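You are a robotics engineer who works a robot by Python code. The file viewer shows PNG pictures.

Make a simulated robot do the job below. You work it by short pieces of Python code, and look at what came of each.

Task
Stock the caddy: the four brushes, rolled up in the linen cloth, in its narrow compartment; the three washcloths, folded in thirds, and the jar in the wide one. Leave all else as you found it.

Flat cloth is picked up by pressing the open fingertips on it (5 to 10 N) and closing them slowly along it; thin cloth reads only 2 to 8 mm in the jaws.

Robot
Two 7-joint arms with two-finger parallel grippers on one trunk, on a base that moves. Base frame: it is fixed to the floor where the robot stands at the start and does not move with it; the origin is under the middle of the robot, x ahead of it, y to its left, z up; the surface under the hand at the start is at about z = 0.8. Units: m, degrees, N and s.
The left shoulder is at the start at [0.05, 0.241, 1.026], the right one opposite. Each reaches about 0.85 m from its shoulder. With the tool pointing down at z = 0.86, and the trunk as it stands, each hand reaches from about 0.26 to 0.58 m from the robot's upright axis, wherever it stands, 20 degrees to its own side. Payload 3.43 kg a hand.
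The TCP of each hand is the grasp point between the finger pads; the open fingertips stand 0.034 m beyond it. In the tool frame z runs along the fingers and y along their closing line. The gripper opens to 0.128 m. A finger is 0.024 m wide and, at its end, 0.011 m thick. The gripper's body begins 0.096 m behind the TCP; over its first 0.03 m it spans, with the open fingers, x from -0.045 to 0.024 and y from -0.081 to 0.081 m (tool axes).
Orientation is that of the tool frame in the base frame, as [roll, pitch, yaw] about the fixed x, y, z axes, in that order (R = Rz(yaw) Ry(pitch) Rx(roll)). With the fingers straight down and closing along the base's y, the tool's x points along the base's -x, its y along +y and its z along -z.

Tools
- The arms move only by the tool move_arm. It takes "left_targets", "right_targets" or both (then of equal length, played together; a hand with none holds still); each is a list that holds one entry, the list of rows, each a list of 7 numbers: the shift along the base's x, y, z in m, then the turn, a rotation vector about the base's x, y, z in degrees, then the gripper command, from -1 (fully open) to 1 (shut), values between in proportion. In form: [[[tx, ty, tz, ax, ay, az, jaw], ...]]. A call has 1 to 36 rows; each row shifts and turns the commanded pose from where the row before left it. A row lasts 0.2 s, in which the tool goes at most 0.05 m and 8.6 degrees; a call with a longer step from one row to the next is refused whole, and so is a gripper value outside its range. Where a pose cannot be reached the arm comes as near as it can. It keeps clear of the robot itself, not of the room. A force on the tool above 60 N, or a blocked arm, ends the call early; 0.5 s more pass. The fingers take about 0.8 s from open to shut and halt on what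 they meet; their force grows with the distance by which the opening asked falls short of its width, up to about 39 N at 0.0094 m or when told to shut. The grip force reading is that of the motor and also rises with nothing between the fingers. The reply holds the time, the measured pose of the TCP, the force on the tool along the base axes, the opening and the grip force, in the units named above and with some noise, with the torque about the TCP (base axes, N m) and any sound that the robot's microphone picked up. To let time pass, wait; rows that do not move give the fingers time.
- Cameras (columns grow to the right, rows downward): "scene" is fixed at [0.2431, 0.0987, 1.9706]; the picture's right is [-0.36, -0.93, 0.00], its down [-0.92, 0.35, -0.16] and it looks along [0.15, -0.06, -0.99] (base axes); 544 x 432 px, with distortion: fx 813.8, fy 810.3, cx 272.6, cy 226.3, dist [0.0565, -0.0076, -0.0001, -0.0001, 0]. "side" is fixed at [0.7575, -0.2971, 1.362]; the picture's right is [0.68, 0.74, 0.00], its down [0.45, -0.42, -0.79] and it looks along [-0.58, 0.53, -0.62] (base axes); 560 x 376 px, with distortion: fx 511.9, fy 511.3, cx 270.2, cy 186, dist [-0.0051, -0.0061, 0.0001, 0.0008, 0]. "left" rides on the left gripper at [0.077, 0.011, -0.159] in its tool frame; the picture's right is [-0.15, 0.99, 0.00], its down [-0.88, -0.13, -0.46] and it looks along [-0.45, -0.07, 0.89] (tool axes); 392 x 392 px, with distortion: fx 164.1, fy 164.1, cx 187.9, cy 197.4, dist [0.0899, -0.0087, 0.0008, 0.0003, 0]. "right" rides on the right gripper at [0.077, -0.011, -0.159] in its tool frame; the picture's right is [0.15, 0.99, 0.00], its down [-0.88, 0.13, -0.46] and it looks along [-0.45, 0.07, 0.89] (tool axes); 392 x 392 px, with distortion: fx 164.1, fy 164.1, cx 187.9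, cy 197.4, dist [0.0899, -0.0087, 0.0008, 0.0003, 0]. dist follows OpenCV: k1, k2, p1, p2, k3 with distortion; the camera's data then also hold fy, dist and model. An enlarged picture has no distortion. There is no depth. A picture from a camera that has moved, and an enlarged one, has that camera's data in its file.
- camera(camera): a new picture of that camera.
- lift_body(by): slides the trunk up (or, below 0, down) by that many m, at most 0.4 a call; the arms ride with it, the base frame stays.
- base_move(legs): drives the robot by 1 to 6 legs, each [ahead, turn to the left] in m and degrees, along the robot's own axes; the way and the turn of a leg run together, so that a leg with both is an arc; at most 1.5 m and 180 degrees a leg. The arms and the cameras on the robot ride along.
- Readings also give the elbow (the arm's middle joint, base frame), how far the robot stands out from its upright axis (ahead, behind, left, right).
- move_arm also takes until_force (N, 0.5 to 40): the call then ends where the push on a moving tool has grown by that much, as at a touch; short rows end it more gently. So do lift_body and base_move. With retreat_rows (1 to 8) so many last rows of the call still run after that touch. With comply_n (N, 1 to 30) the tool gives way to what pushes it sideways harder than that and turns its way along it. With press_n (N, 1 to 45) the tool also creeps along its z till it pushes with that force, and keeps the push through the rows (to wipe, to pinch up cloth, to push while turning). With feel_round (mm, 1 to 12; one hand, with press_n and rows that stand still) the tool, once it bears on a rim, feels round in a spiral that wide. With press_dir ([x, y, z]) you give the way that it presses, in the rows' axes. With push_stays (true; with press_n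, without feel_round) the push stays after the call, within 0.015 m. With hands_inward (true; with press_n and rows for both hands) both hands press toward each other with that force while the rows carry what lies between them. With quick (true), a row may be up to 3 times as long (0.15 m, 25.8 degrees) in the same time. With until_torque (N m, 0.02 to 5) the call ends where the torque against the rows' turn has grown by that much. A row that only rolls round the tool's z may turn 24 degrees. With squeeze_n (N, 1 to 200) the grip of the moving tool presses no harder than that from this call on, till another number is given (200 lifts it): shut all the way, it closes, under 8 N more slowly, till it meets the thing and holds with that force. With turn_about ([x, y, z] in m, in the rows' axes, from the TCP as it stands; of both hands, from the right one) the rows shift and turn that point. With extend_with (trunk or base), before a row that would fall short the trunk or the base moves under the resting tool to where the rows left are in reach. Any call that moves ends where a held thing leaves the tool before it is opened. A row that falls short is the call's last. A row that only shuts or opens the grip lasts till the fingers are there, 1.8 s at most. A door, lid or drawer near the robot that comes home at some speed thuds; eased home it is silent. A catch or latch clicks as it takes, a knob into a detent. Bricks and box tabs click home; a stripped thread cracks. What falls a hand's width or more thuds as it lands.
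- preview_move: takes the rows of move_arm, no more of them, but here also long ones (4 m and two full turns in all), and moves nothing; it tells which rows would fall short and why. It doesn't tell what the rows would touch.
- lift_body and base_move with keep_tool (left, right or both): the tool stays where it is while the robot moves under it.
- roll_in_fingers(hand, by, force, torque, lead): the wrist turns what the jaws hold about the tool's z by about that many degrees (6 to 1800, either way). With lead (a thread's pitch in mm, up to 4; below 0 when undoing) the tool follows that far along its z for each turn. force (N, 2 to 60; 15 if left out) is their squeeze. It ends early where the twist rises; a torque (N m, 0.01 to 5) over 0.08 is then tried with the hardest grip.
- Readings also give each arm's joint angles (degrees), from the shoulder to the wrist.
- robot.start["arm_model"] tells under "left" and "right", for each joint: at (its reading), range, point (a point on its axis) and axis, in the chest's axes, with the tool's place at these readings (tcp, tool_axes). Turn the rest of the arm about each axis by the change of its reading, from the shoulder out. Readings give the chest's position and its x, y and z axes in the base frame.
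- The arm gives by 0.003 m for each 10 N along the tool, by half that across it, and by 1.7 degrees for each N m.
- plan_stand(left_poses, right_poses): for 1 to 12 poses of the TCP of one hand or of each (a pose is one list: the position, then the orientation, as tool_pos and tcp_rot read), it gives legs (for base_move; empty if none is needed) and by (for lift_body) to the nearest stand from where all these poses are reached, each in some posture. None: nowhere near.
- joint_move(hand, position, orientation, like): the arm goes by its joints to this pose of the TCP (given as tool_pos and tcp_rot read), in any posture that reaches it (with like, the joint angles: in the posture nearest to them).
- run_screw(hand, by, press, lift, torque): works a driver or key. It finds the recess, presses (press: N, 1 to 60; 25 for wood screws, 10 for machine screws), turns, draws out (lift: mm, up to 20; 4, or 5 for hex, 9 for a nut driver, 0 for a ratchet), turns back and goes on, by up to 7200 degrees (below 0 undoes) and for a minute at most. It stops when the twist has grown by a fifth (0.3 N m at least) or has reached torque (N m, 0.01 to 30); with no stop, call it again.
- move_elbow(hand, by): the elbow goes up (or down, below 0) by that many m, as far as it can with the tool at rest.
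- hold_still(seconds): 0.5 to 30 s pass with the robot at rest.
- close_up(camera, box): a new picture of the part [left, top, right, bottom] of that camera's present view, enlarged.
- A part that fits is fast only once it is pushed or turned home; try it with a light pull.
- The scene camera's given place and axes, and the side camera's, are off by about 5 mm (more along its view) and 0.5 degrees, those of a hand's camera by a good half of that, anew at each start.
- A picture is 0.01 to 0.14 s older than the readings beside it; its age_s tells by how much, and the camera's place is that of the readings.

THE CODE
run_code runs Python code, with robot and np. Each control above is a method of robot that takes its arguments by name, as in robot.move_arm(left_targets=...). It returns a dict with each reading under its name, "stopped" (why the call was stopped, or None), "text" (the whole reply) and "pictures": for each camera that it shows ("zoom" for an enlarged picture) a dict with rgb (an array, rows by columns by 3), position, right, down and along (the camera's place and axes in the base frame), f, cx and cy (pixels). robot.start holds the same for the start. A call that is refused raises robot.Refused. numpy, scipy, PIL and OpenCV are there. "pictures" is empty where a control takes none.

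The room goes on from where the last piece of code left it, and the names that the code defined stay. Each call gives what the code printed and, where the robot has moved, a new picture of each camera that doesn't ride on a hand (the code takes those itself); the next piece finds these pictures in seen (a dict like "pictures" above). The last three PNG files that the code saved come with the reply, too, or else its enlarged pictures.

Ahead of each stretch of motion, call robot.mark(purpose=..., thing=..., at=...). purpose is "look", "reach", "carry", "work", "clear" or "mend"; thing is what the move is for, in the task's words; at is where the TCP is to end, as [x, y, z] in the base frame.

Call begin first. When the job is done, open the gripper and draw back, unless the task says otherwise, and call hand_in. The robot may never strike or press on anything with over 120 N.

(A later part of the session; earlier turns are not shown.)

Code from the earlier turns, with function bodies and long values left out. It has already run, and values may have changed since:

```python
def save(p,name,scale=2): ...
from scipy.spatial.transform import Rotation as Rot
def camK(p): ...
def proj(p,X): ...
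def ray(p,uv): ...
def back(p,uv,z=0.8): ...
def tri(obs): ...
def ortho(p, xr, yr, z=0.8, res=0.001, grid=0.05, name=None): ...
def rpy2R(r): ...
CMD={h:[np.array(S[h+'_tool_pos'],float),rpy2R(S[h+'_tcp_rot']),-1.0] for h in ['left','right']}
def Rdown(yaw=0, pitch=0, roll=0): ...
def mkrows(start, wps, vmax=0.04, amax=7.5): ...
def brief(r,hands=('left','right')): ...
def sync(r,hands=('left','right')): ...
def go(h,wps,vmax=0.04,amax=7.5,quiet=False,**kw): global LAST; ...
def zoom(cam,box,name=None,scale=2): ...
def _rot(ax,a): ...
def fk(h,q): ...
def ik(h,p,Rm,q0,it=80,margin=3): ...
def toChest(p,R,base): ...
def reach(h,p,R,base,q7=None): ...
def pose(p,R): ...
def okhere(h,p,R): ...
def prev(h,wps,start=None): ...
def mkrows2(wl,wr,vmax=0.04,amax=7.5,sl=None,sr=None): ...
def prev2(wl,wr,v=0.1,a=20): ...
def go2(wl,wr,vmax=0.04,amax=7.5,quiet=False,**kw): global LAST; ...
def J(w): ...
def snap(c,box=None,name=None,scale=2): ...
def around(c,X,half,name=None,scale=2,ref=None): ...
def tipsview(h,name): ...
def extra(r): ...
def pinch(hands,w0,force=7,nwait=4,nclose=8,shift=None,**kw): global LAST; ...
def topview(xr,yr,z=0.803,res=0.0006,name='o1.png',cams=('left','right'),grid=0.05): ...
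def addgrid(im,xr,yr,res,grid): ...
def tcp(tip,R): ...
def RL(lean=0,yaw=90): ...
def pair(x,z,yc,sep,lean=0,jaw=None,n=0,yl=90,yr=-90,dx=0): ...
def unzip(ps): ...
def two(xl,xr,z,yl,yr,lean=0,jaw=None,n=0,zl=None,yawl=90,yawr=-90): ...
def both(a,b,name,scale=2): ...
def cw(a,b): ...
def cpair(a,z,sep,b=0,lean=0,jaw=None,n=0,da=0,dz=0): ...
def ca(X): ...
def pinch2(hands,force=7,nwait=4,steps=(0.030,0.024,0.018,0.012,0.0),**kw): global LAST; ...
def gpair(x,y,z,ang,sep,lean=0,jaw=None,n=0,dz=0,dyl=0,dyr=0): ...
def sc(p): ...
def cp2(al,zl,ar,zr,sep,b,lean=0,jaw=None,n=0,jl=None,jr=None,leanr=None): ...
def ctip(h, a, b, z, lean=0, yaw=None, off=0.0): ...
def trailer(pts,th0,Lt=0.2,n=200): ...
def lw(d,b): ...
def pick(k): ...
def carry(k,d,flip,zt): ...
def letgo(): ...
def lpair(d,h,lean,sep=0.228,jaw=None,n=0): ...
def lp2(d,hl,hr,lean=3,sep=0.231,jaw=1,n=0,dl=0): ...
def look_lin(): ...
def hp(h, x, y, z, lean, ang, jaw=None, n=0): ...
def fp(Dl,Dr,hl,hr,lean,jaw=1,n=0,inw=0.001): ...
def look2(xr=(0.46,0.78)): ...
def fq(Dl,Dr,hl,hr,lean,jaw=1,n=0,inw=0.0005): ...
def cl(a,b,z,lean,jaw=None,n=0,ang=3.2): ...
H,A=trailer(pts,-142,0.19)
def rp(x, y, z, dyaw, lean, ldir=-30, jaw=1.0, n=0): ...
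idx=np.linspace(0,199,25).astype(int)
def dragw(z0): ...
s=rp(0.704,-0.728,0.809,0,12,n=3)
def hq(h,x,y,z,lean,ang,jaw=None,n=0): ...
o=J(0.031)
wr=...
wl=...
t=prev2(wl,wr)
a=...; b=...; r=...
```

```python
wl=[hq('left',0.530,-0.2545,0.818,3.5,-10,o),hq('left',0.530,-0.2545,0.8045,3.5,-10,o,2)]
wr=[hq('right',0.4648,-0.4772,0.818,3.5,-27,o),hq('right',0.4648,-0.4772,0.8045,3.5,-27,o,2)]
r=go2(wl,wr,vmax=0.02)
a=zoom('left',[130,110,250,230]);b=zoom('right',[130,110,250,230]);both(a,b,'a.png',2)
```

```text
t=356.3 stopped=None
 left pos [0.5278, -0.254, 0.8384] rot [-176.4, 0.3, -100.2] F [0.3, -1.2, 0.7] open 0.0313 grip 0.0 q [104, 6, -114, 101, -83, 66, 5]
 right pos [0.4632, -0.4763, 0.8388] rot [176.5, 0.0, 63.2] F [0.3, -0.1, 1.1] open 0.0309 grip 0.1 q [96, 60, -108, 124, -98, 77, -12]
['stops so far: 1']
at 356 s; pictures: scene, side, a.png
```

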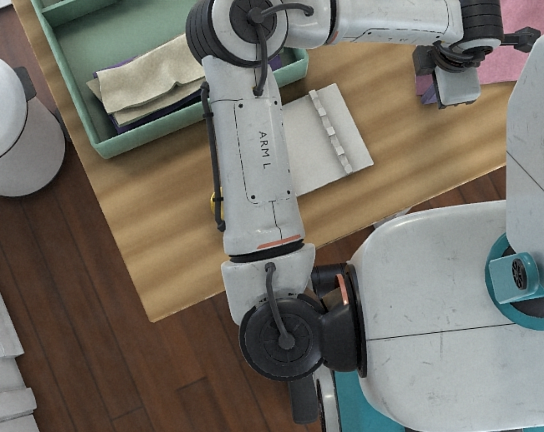

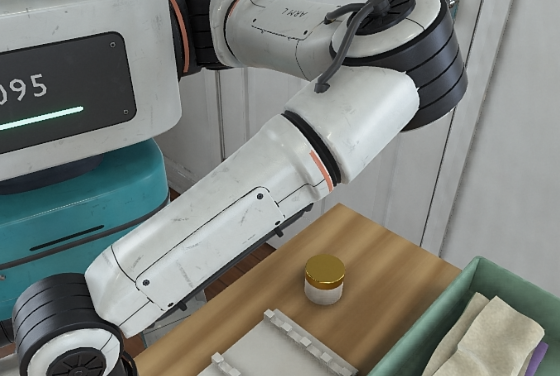

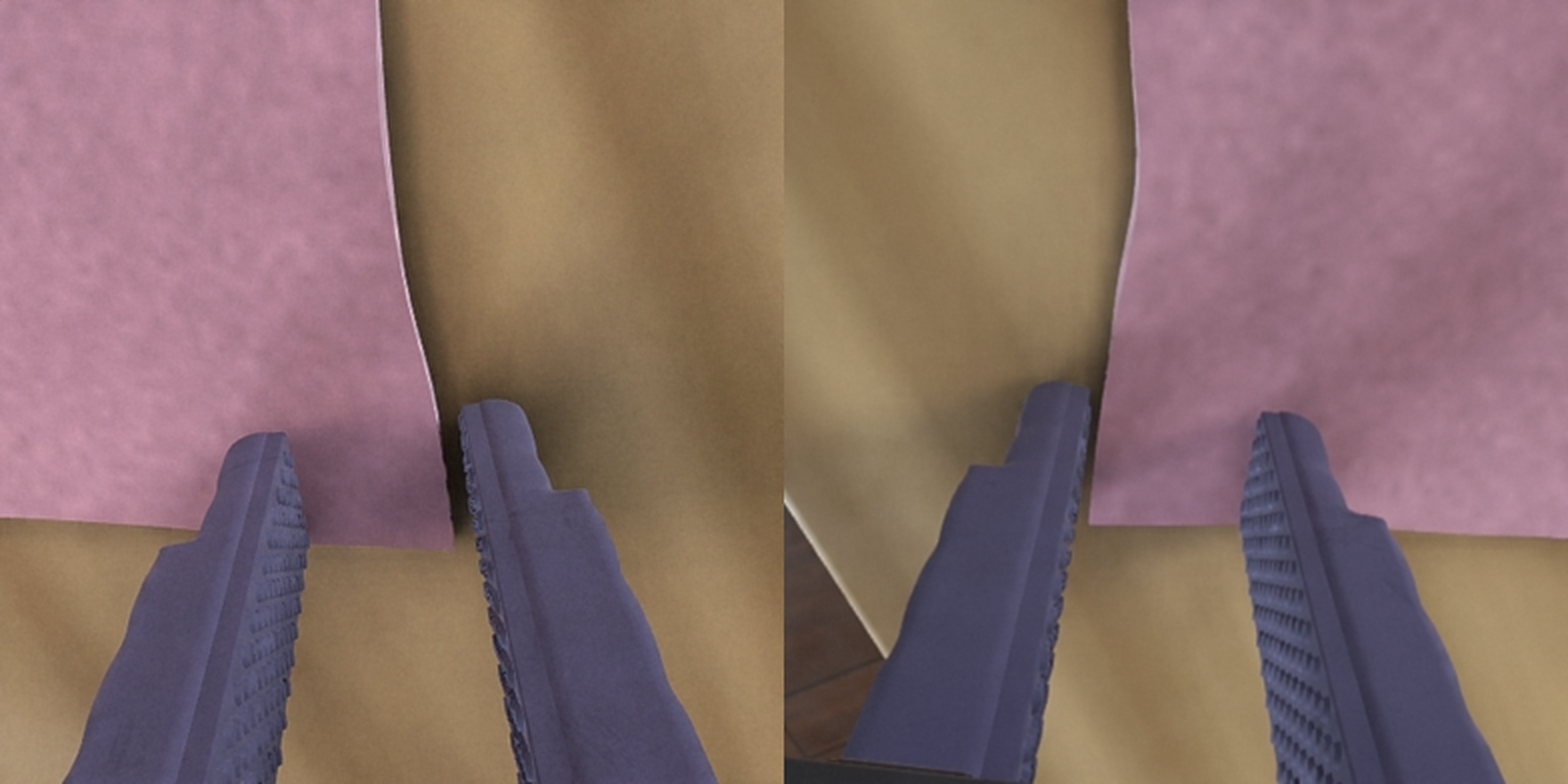

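```python
robot.mark(purpose='work',thing='pink washcloth',at=[0.528,-0.254,0.837])
r=pinch2(('left','right'),7,3,(0.025,0.019,0.013,0.0))
a=zoom('left',[130,110,250,230]);b=zoom('right',[130,110,250,230]);both(a,b,'a.png',2)
```

```text
t=364.7 stopped=None
 left pos [0.529, -0.2542, 0.8366] rot [-176.2, 0.0, -100.1] F [0.9, -1.2, 7.7] open 0.0039 grip 38.7 q [104, 6, -114, 100, -84, 66, 5]
 right pos [0.4637, -0.4763, 0.8377] rot [176.1, -0.1, 63.3] F [0.0, 0.5, 6.3] open 0.0030 grip 11.4 q [96, 60, -108, 124, -99, 77, -12]
at 365 s; pictures: scene, side, a.png
```

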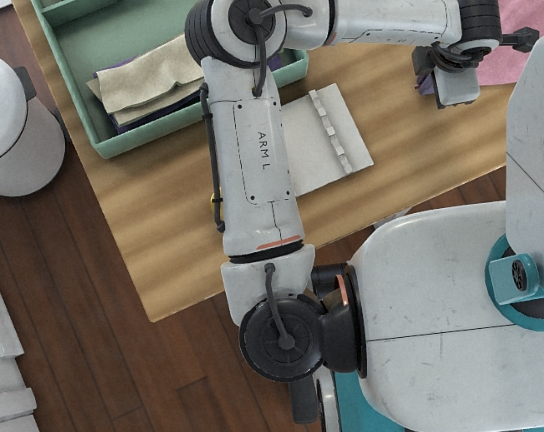

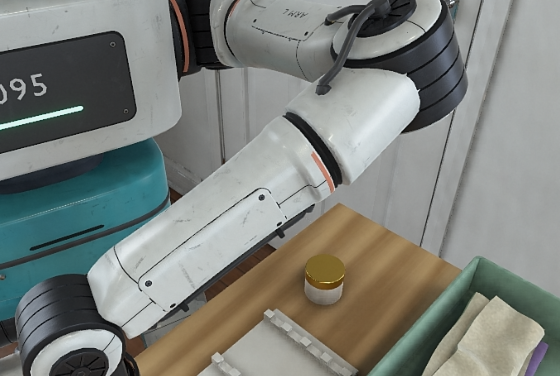

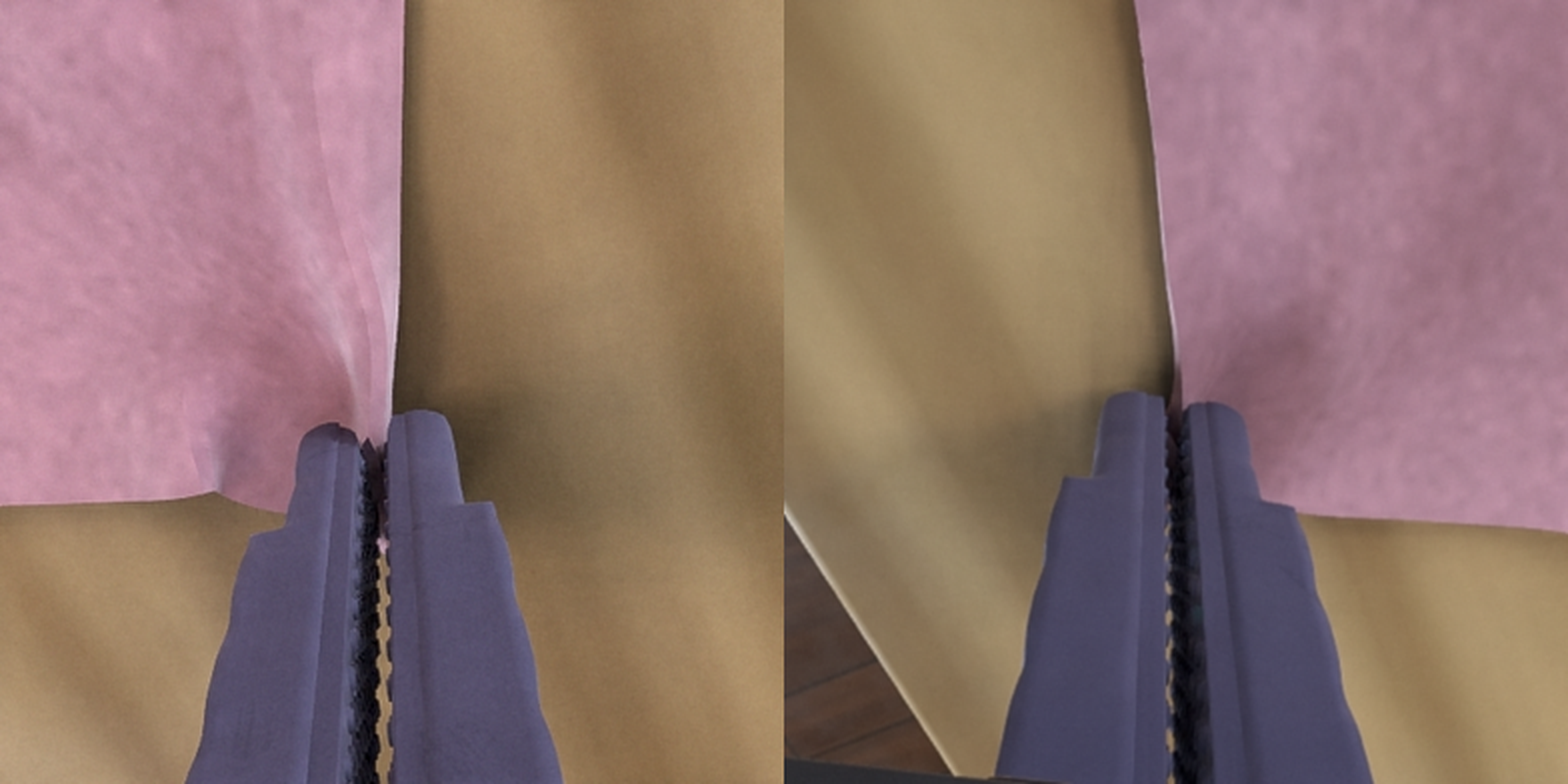

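```python
SEP=0.230
ps=[gpair(0.503,-0.367,0.835,-16.3,0.231,3.5,1,n=3,dyl=5,dyr=-9),gpair(0.535,-0.376,0.905,-17,SEP,5,1,dyl=2,dyr=-4),gpair(0.60,-0.385,1.0,-18,SEP,8,1),gpair(0.665,-0.37,1.085,-19,SEP,11,1),gpair(0.705,-0.30,1.13,-21,SEP,13,1),gpair(0.738,-0.19,1.138,-22.6,SEP,15,1)]
wl,wr=unzip(ps)
t=prev2(wl,wr);print(t[:600])
if 'every row' in t:
    robot.mark(purpose='carry',thing='pink washcloth',at=[0.69,0.19,1.16])
    r=go2(wl,wr,vmax=0.03);sync(r)
    a=snap('left');b=snap('right');both(a,b,'a.png',2)
```

```text
every row is in reach
t=369.8 stopped=None
 left pos [0.7732, -0.0802, 1.1673] rot [-165.4, 0.4, -112.6] F [-0.7, -1.5, -3.0] open 0.0038 grip 39.4 q [123, 27, -98, 60, -74, 98, -65]
 right pos [0.6857, -0.2926, 1.1669] rot [165.4, -0.1, 67.2] F [-1.1, 1.5, 0.9] open 0.0029 grip 11.0 q [121, 1, -90, 51, -78, 102, -30]
['stops so far: 1']
at 370 s; pictures: scene, side, a.png
```

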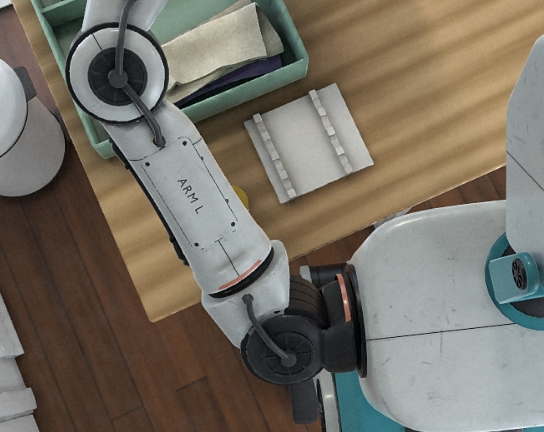

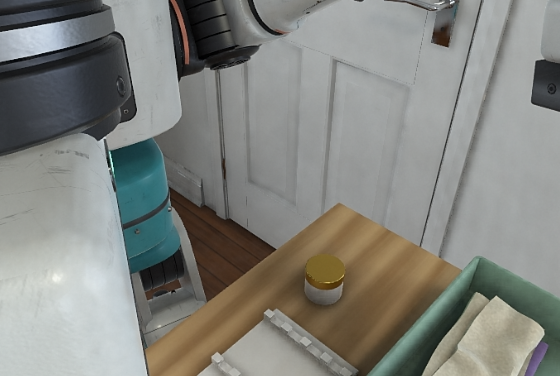

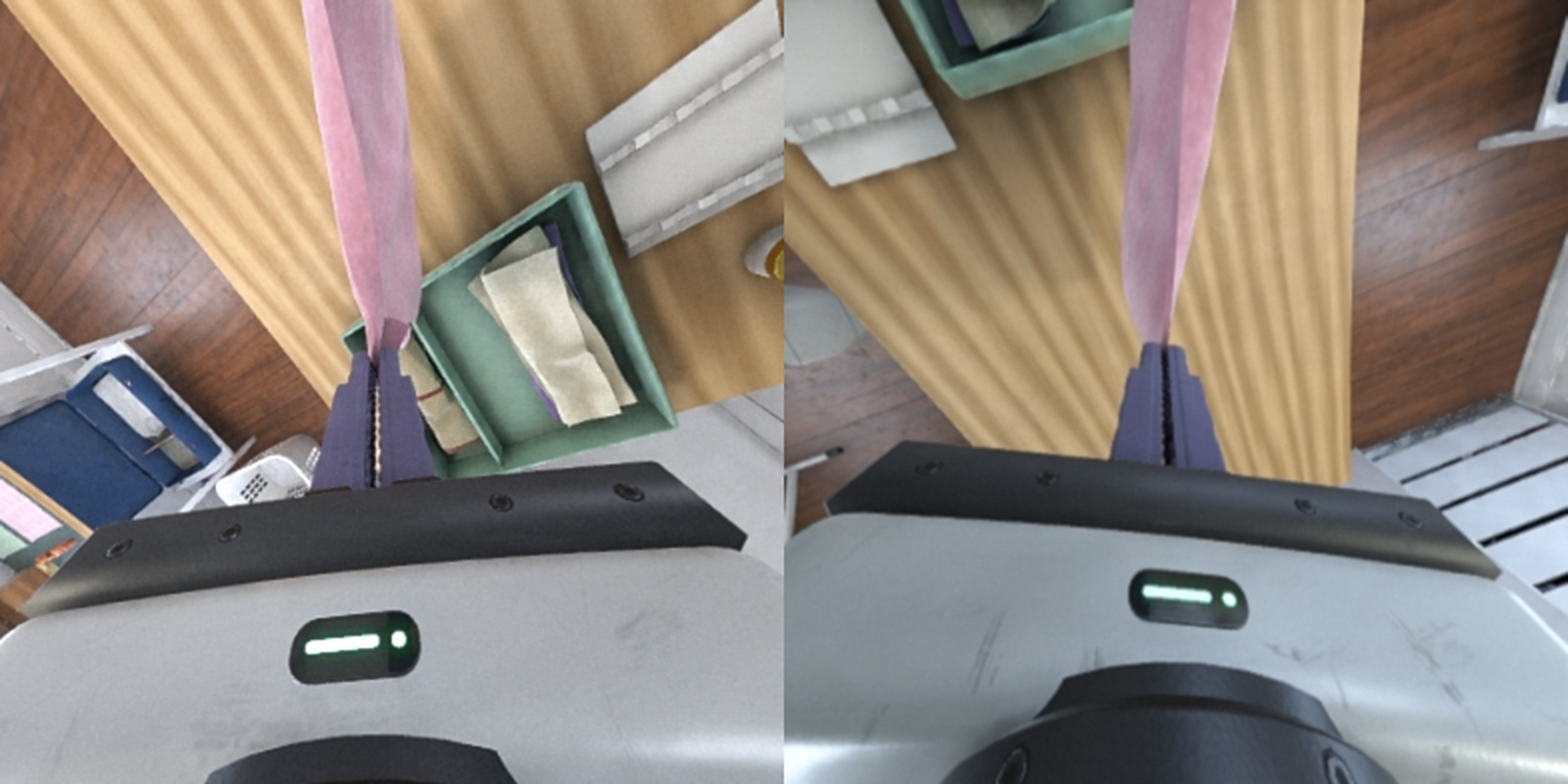

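```python
robot.mark(purpose='carry',thing='pink washcloth',at=[0.69,0.19,1.167])
r=robot.base_move(legs=[[0,25.8]]);sync(r);LAST=r;brief(r);extra(r)
for h in ('left','right'):
    tip=CMD[h][0]+CMD[h][1].apply([0,0,0.034]);print(h,np.round(tip,4),np.round(ca(tip),4))
a=snap('left');b=snap('right');both(a,b,'a.png',2)
s=zoom('side',[380,170,560,376],'b.png',2)
s2=around('scene',(0.68,0.07,0.9),100,'c.png',2)
```

```text
t=371.7 stopped=None
 left pos [0.683, 0.1849, 1.167] rot [-165.4, 0.1, -86.4] F [-0.1, -2.2, -1.2] open 0.0036 grip 39.4 q [123, 27, -98, 60, -74, 98, -65]
 right pos [0.6975, -0.0441, 1.167] rot [165.4, -0.1, 93.2] F [-0.7, 0.1, 0.6] open 0.0029 grip 11.5 q [121, 1, -90, 51, -78, 102, -30]
left [0.6915 0.1855 1.1341] [[0.0938 0.1094 1.1341]]
right [ 0.7061 -0.0436  1.1341] [[ 0.0955 -0.1201  1.1341]]
at 373 s; pictures: scene, side, a.png, b.png, c.png
```

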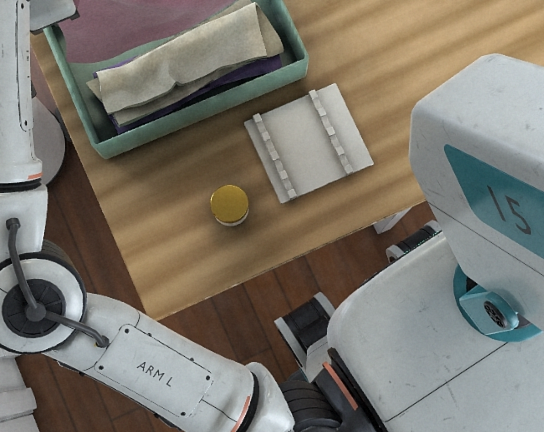

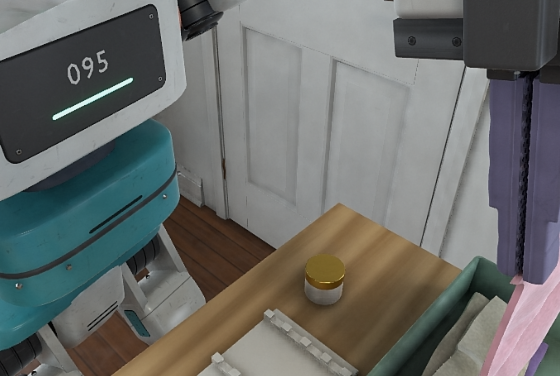

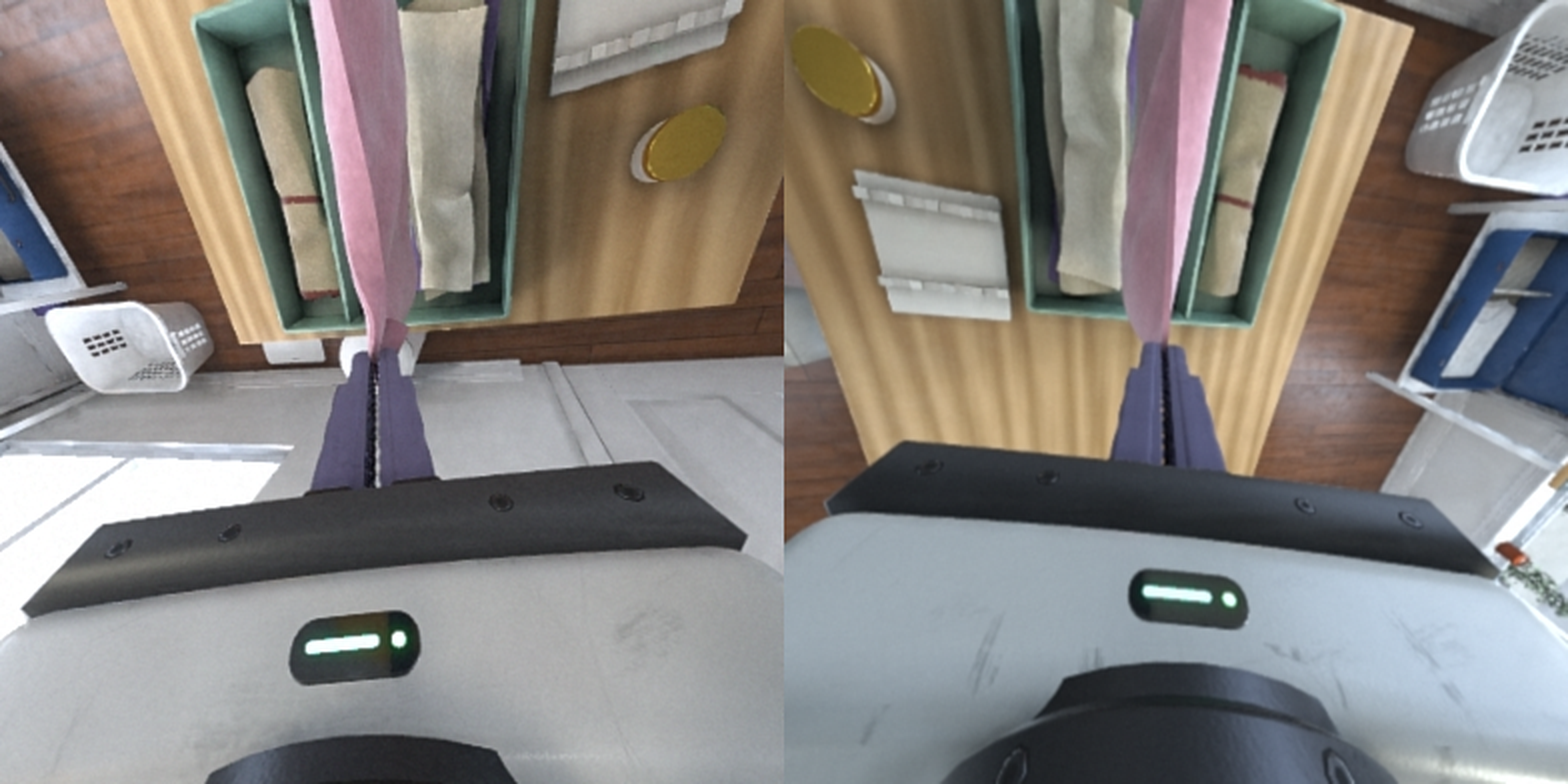

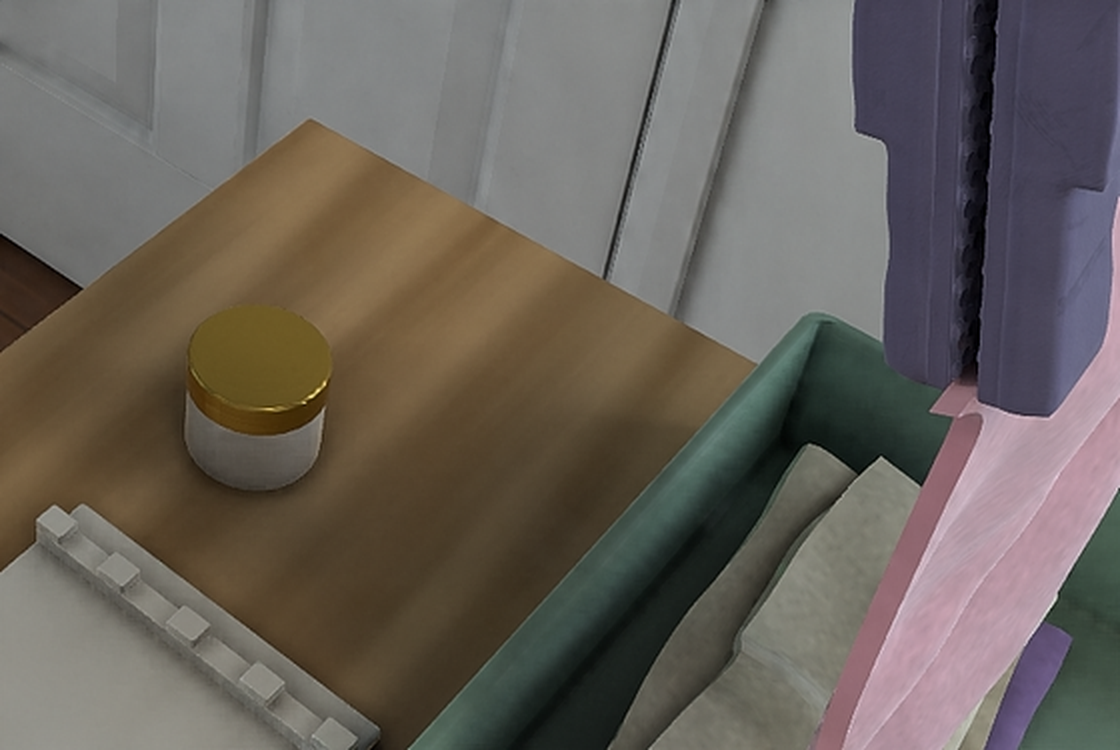

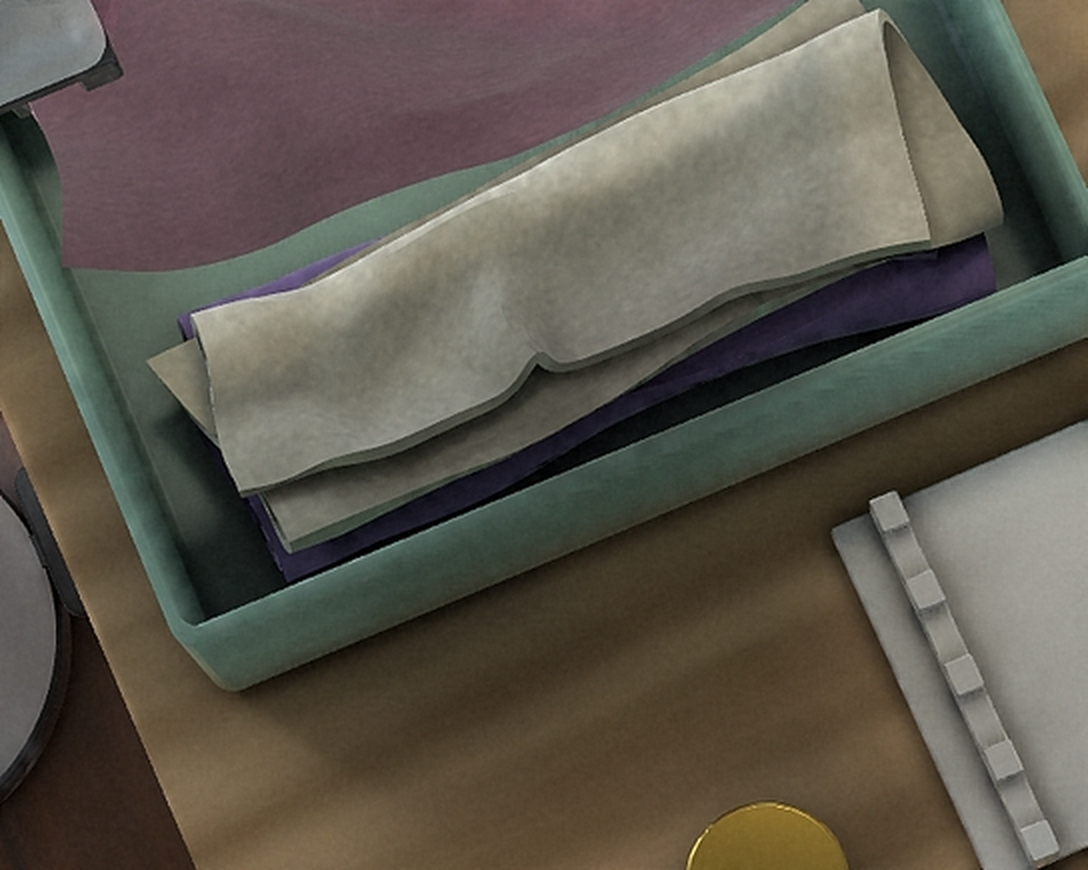

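```python
S2=sc(s2)
for z in (0.875,0.885,0.895):
    print(z,[np.round(ca(back(S2,[np.array(u)/2],z))[0][:2],3).tolist() for u in [(65,267),(180,268),(300,228),(420,181),(560,135),(690,72),(800,3)]])
# beige top corners
zl=zoom('left',[190,0,290,170]);zr=zoom('right',[110,0,210,170])
print(zl['rgb'].shape)
both(zl,zr,'a.png',2)
X,e=tri([(S2,np.array([(243,492)])/2),(s,np.array([(882,458)])/2)]);print('near-left top',np.round(ca(X),3),e)
X,e=tri([(S2,np.array([(540,355)])/2),(s,np.array([(738,650)])/2)]);print('bump',np.round(ca(X),3),e)
X,e=tri([(S2,np.array([(288,548)])/2),(s,np.array([(810,446)])/2)]);print('near-left fold',np.round(ca(X),3),e)
```

```text
0.875 [[0.125, 0.152], [0.11, 0.118], [0.106, 0.077], [0.105, 0.035], [0.101, -0.012], [0.104, -0.06], [0.111, -0.102]]
0.885 [[0.121, 0.151], [0.106, 0.117], [0.102, 0.077], [0.101, 0.036], [0.097, -0.012], [0.099, -0.059], [0.106, -0.101]]
0.895 [[0.116, 0.15], [0.101, 0.116], [0.098, 0.077], [0.097, 0.036], [0.092, -0.011], [0.095, -0.058], [0.102, -0.099]]
(392, 392, 3)
near-left top [[0.042 0.13  0.851]] [0.0007977567055049753, 0.0007977567055048264]
bump [[0.044 0.022 0.852]] [0.000548597504332724, 0.0005485975043328839]
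near-left fold [[0.02  0.124 0.844]] [0.0004157132665453625, 0.0004157132665454327]
at 375 s; pictures: a.png
```

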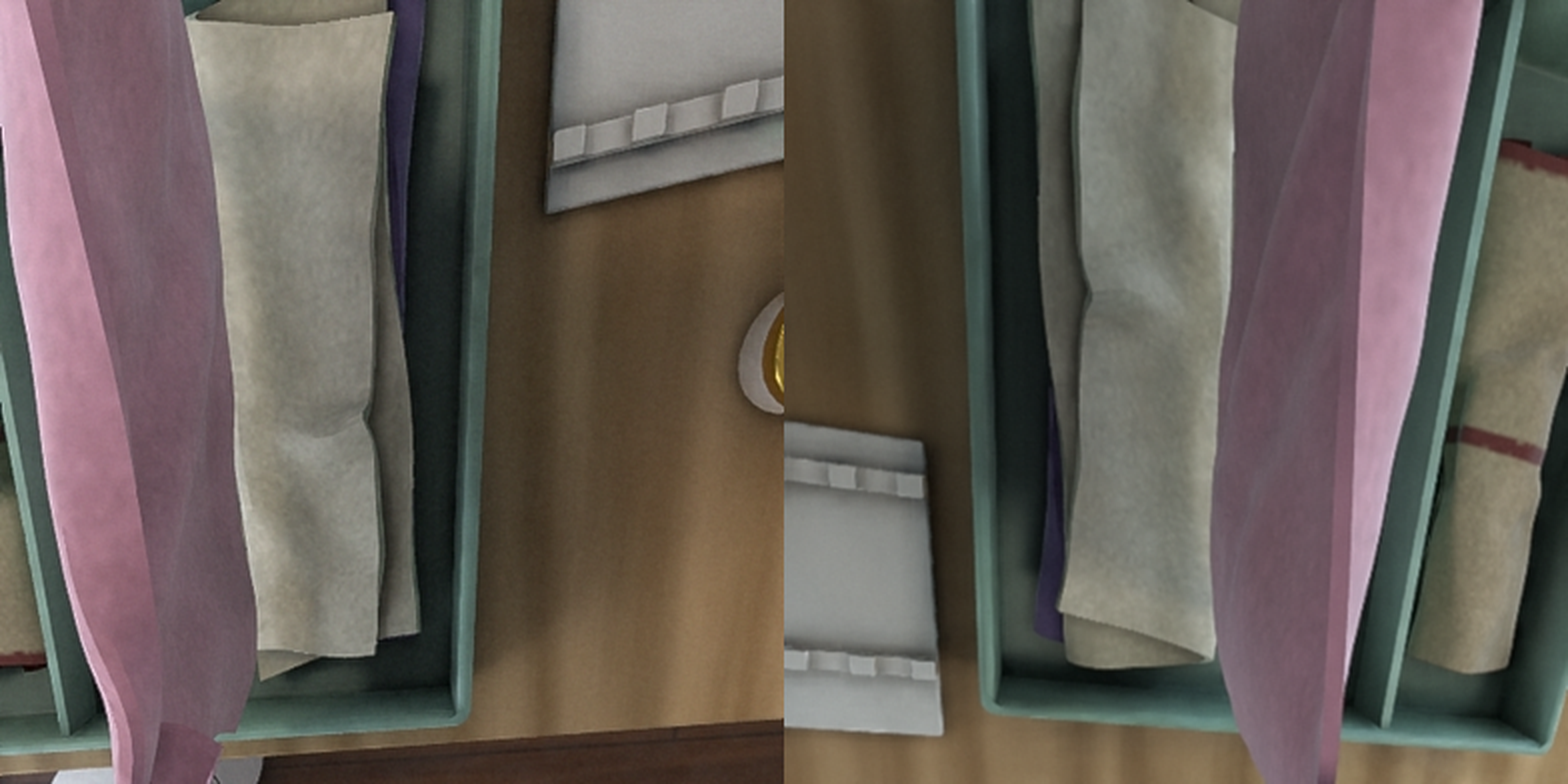

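```python
B=-0.014
def zp(a,z,lean,jaw=1,n=0,da=-0.006,sep=0.229): return cp2(a+da/2,z,a-da/2,z,sep,B,lean,jaw,n)
def look3(z=0.86):
    a=zoom('left',[100,20,300,220]);b=zoom('right',[90,20,290,220]);both(a,b,'a.png',2)
    global s,s2
    s=zoom('side',[400,220,560,376],'b.png',1.5)
    s2=around('scene',(0.67,0.07,0.87),100,'c.png',2)
ps=[zp(0.093,1.112,14,n=3),zp(0.092,1.094,13,n=3),zp(0.076,1.076,12,n=2),zp(0.047,1.042,10,n=4),zp(0.019,1.005,8,n=4)]
wl,wr=unzip(ps)
t=prev2(wl,wr);print(t[:500])
if 'every row' in t:
    robot.mark(purpose='work',thing='pink washcloth',at=[round(float(v),3) for v in wl[-1][0]])
    r=go2(wl,wr,vmax=0.02)
    look3()
```

```text
every row is in reach
t=379.5 stopped=None
 left pos [0.6097, 0.1724, 1.0387] rot [-172.2, 0.0, -86.7] F [-0.1, -1.1, -1.1] open 0.0036 grip 38.8 q [116, 41, -100, 91, -76, 91, -50]
 right pos [0.6286, -0.0557, 1.039] rot [172.1, 0.2, 93.1] F [-0.5, 0.8, 0.8] open 0.0029 grip 10.8 q [112, 12, -92, 82, -77, 94, -10]
['stops so far: 1']
at 380 s; pictures: scene, side, a.png, b.png, c.png
```

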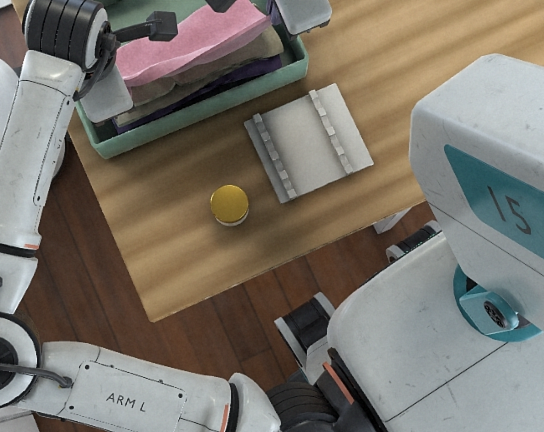

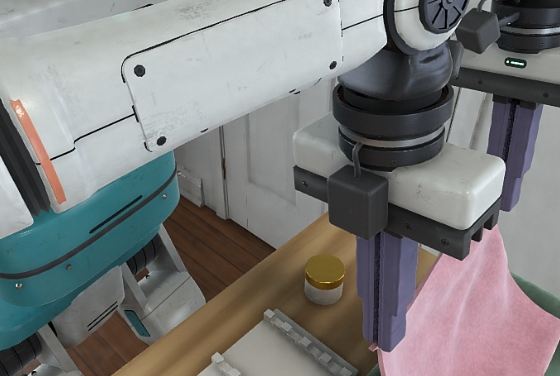

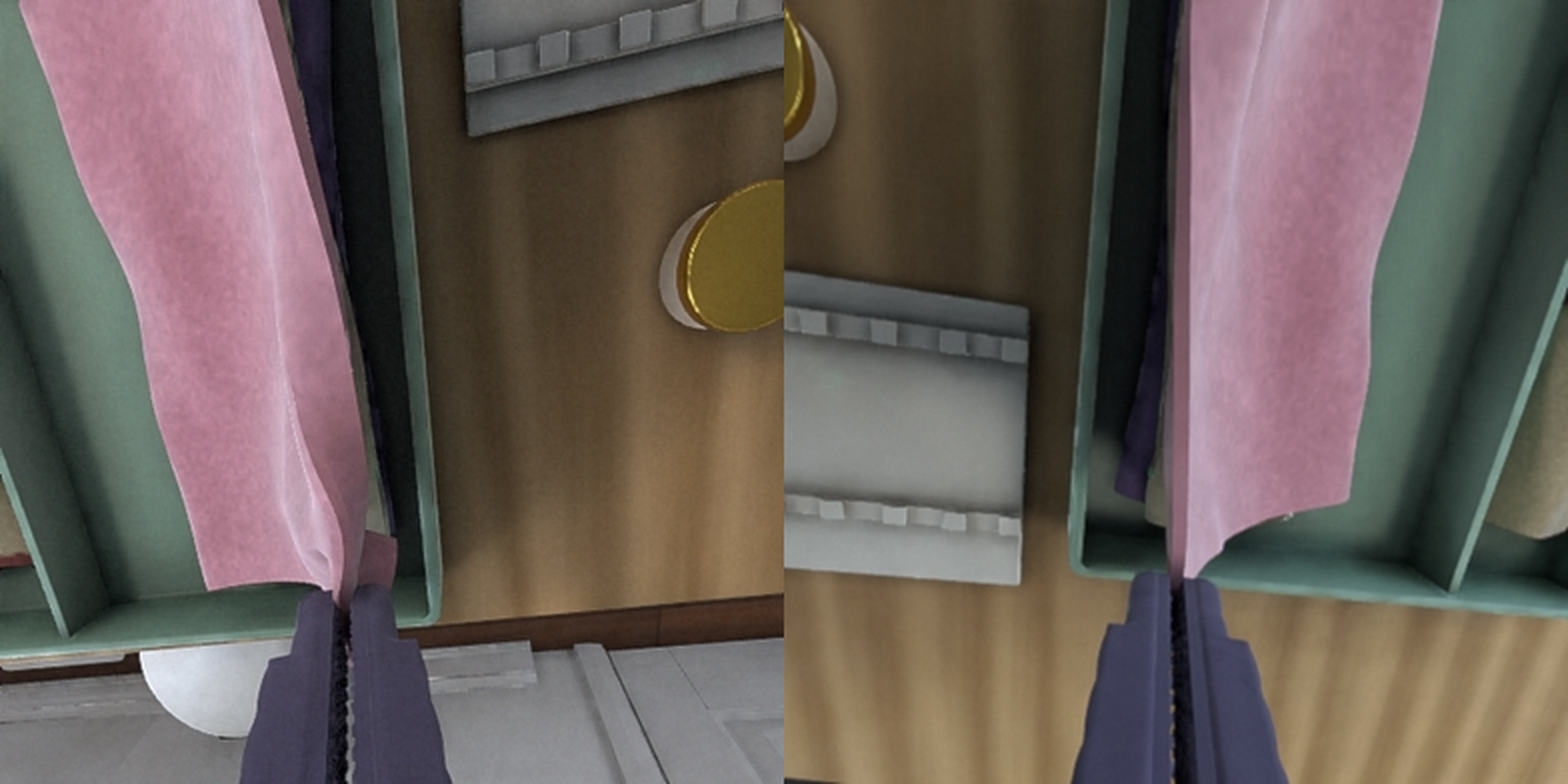

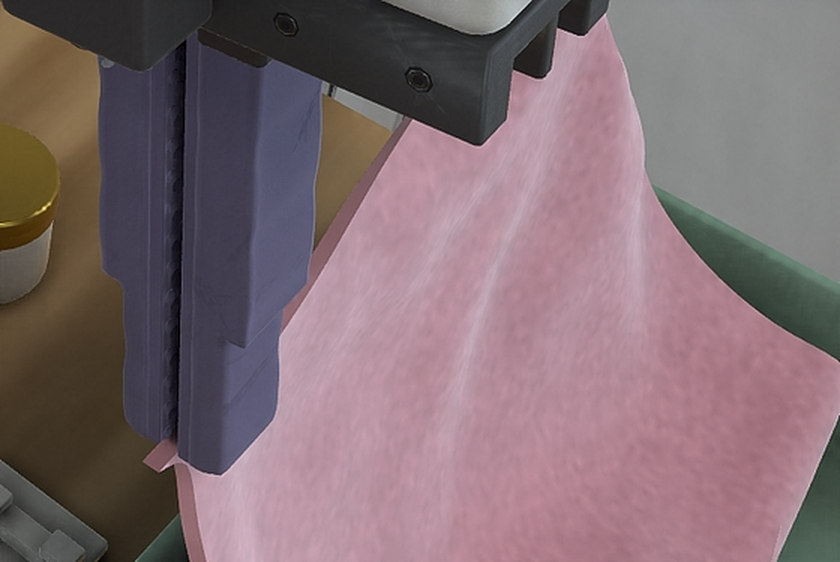

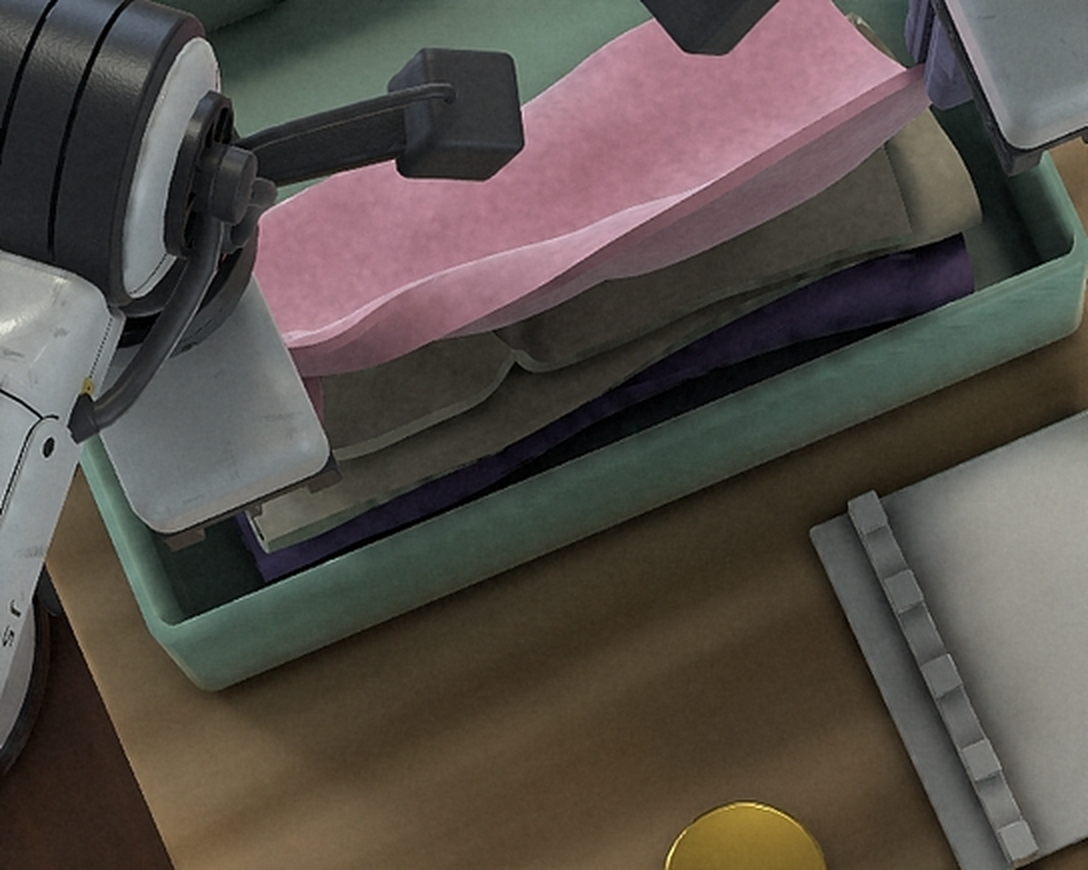

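```python
zl=zoom('left',[100,20,300,220]);zr=zoom('right',[90,20,290,220])
def ab(p,pts,z): return [np.round(ca(back(p,[np.array(u)/2],z))[0][:2],3).tolist() for u in pts]
for z in (0.845,0.855):
    print(z,'L',ab(zl,[(207,588),(155,410),(130,280),(75,170),(22,10)],z))
    print(z,'R',ab(zr,[(566,500),(586,380),(590,270),(635,130),(657,5)],z))
X,e=tri([(zl,np.array([(207,588)])/2),(s,np.array([(840,358)])/1.5)]);print(np.round(ca(X),3),e)
print('rim corner L',ab(zl,[(432,615)],0.868),'rim corner R',ab(zr,[(292,568)],0.868))
```

```text
0.845 L [[0.127, 0.14], [0.13, 0.042], [0.126, -0.015], [0.138, -0.06], [0.143, -0.114]]
0.845 R [[0.144, -0.116], [0.137, -0.056], [0.125, -0.01], [0.13, 0.043], [0.126, 0.083]]
0.855 L [[0.122, 0.137], [0.126, 0.042], [0.122, -0.014], [0.134, -0.057], [0.138, -0.11]]
0.855 R [[0.139, -0.114], [0.133, -0.056], [0.121, -0.011], [0.126, 0.041], [0.122, 0.079]]
[[0.116 0.132 0.869]] [0.00014697431937474995, 0.00014697431937468324]
rim corner L [[-0.002, 0.159]] rim corner R [[-0.002, -0.162]]
at 380 s; pictures: 1716_zoom.png, 1717_zoom.png
```

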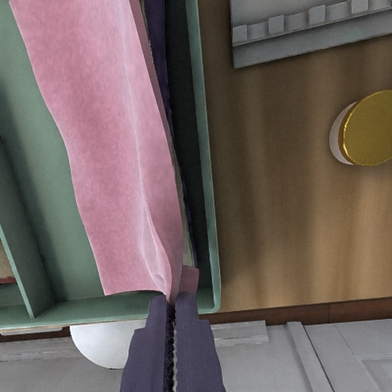

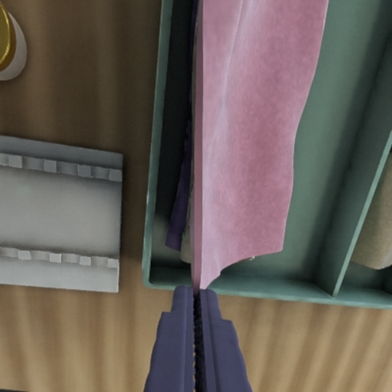

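```python
ps=[zp(0.055,1.001,9,n=3,da=-0.008),zp(0.092,0.980,10,n=4,da=-0.008),zp(0.118,0.952,10,n=3,da=-0.008),zp(0.129,0.930,10,n=3,da=-0.008)]
wl,wr=unzip(ps)
t=prev2(wl,wr);print(t[:500])
if 'every row' in t:
    robot.mark(purpose='work',thing='pink washcloth',at=[round(float(v),3) for v in wl[-1][0]])
    r=go2(wl,wr,vmax=0.02)
    look3()
    topview((0.58,0.80),(-0.11,0.25),z=0.862,res=0.0004,name='b.png',cams=('left','right'),grid=0.02)
```

```text
every row is in reach
t=383.2 stopped=None
 left pos [0.7178, 0.1784, 0.9631] rot [-170.0, 0.0, -86.6] F [0.9, -1.4, -1.6] open 0.0036 grip 39.3 q [104, 27, -103, 65, -81, 81, -62]
 right pos [0.7382, -0.0492, 0.9636] rot [170.1, 0.1, 93.1] F [-0.7, 1.7, 2.5] open 0.0029 grip 10.7 q [102, 6, -98, 59, -86, 86, -28]
['stops so far: 1']
at 383 s; pictures: scene, side, a.png, c.png, b.png
```

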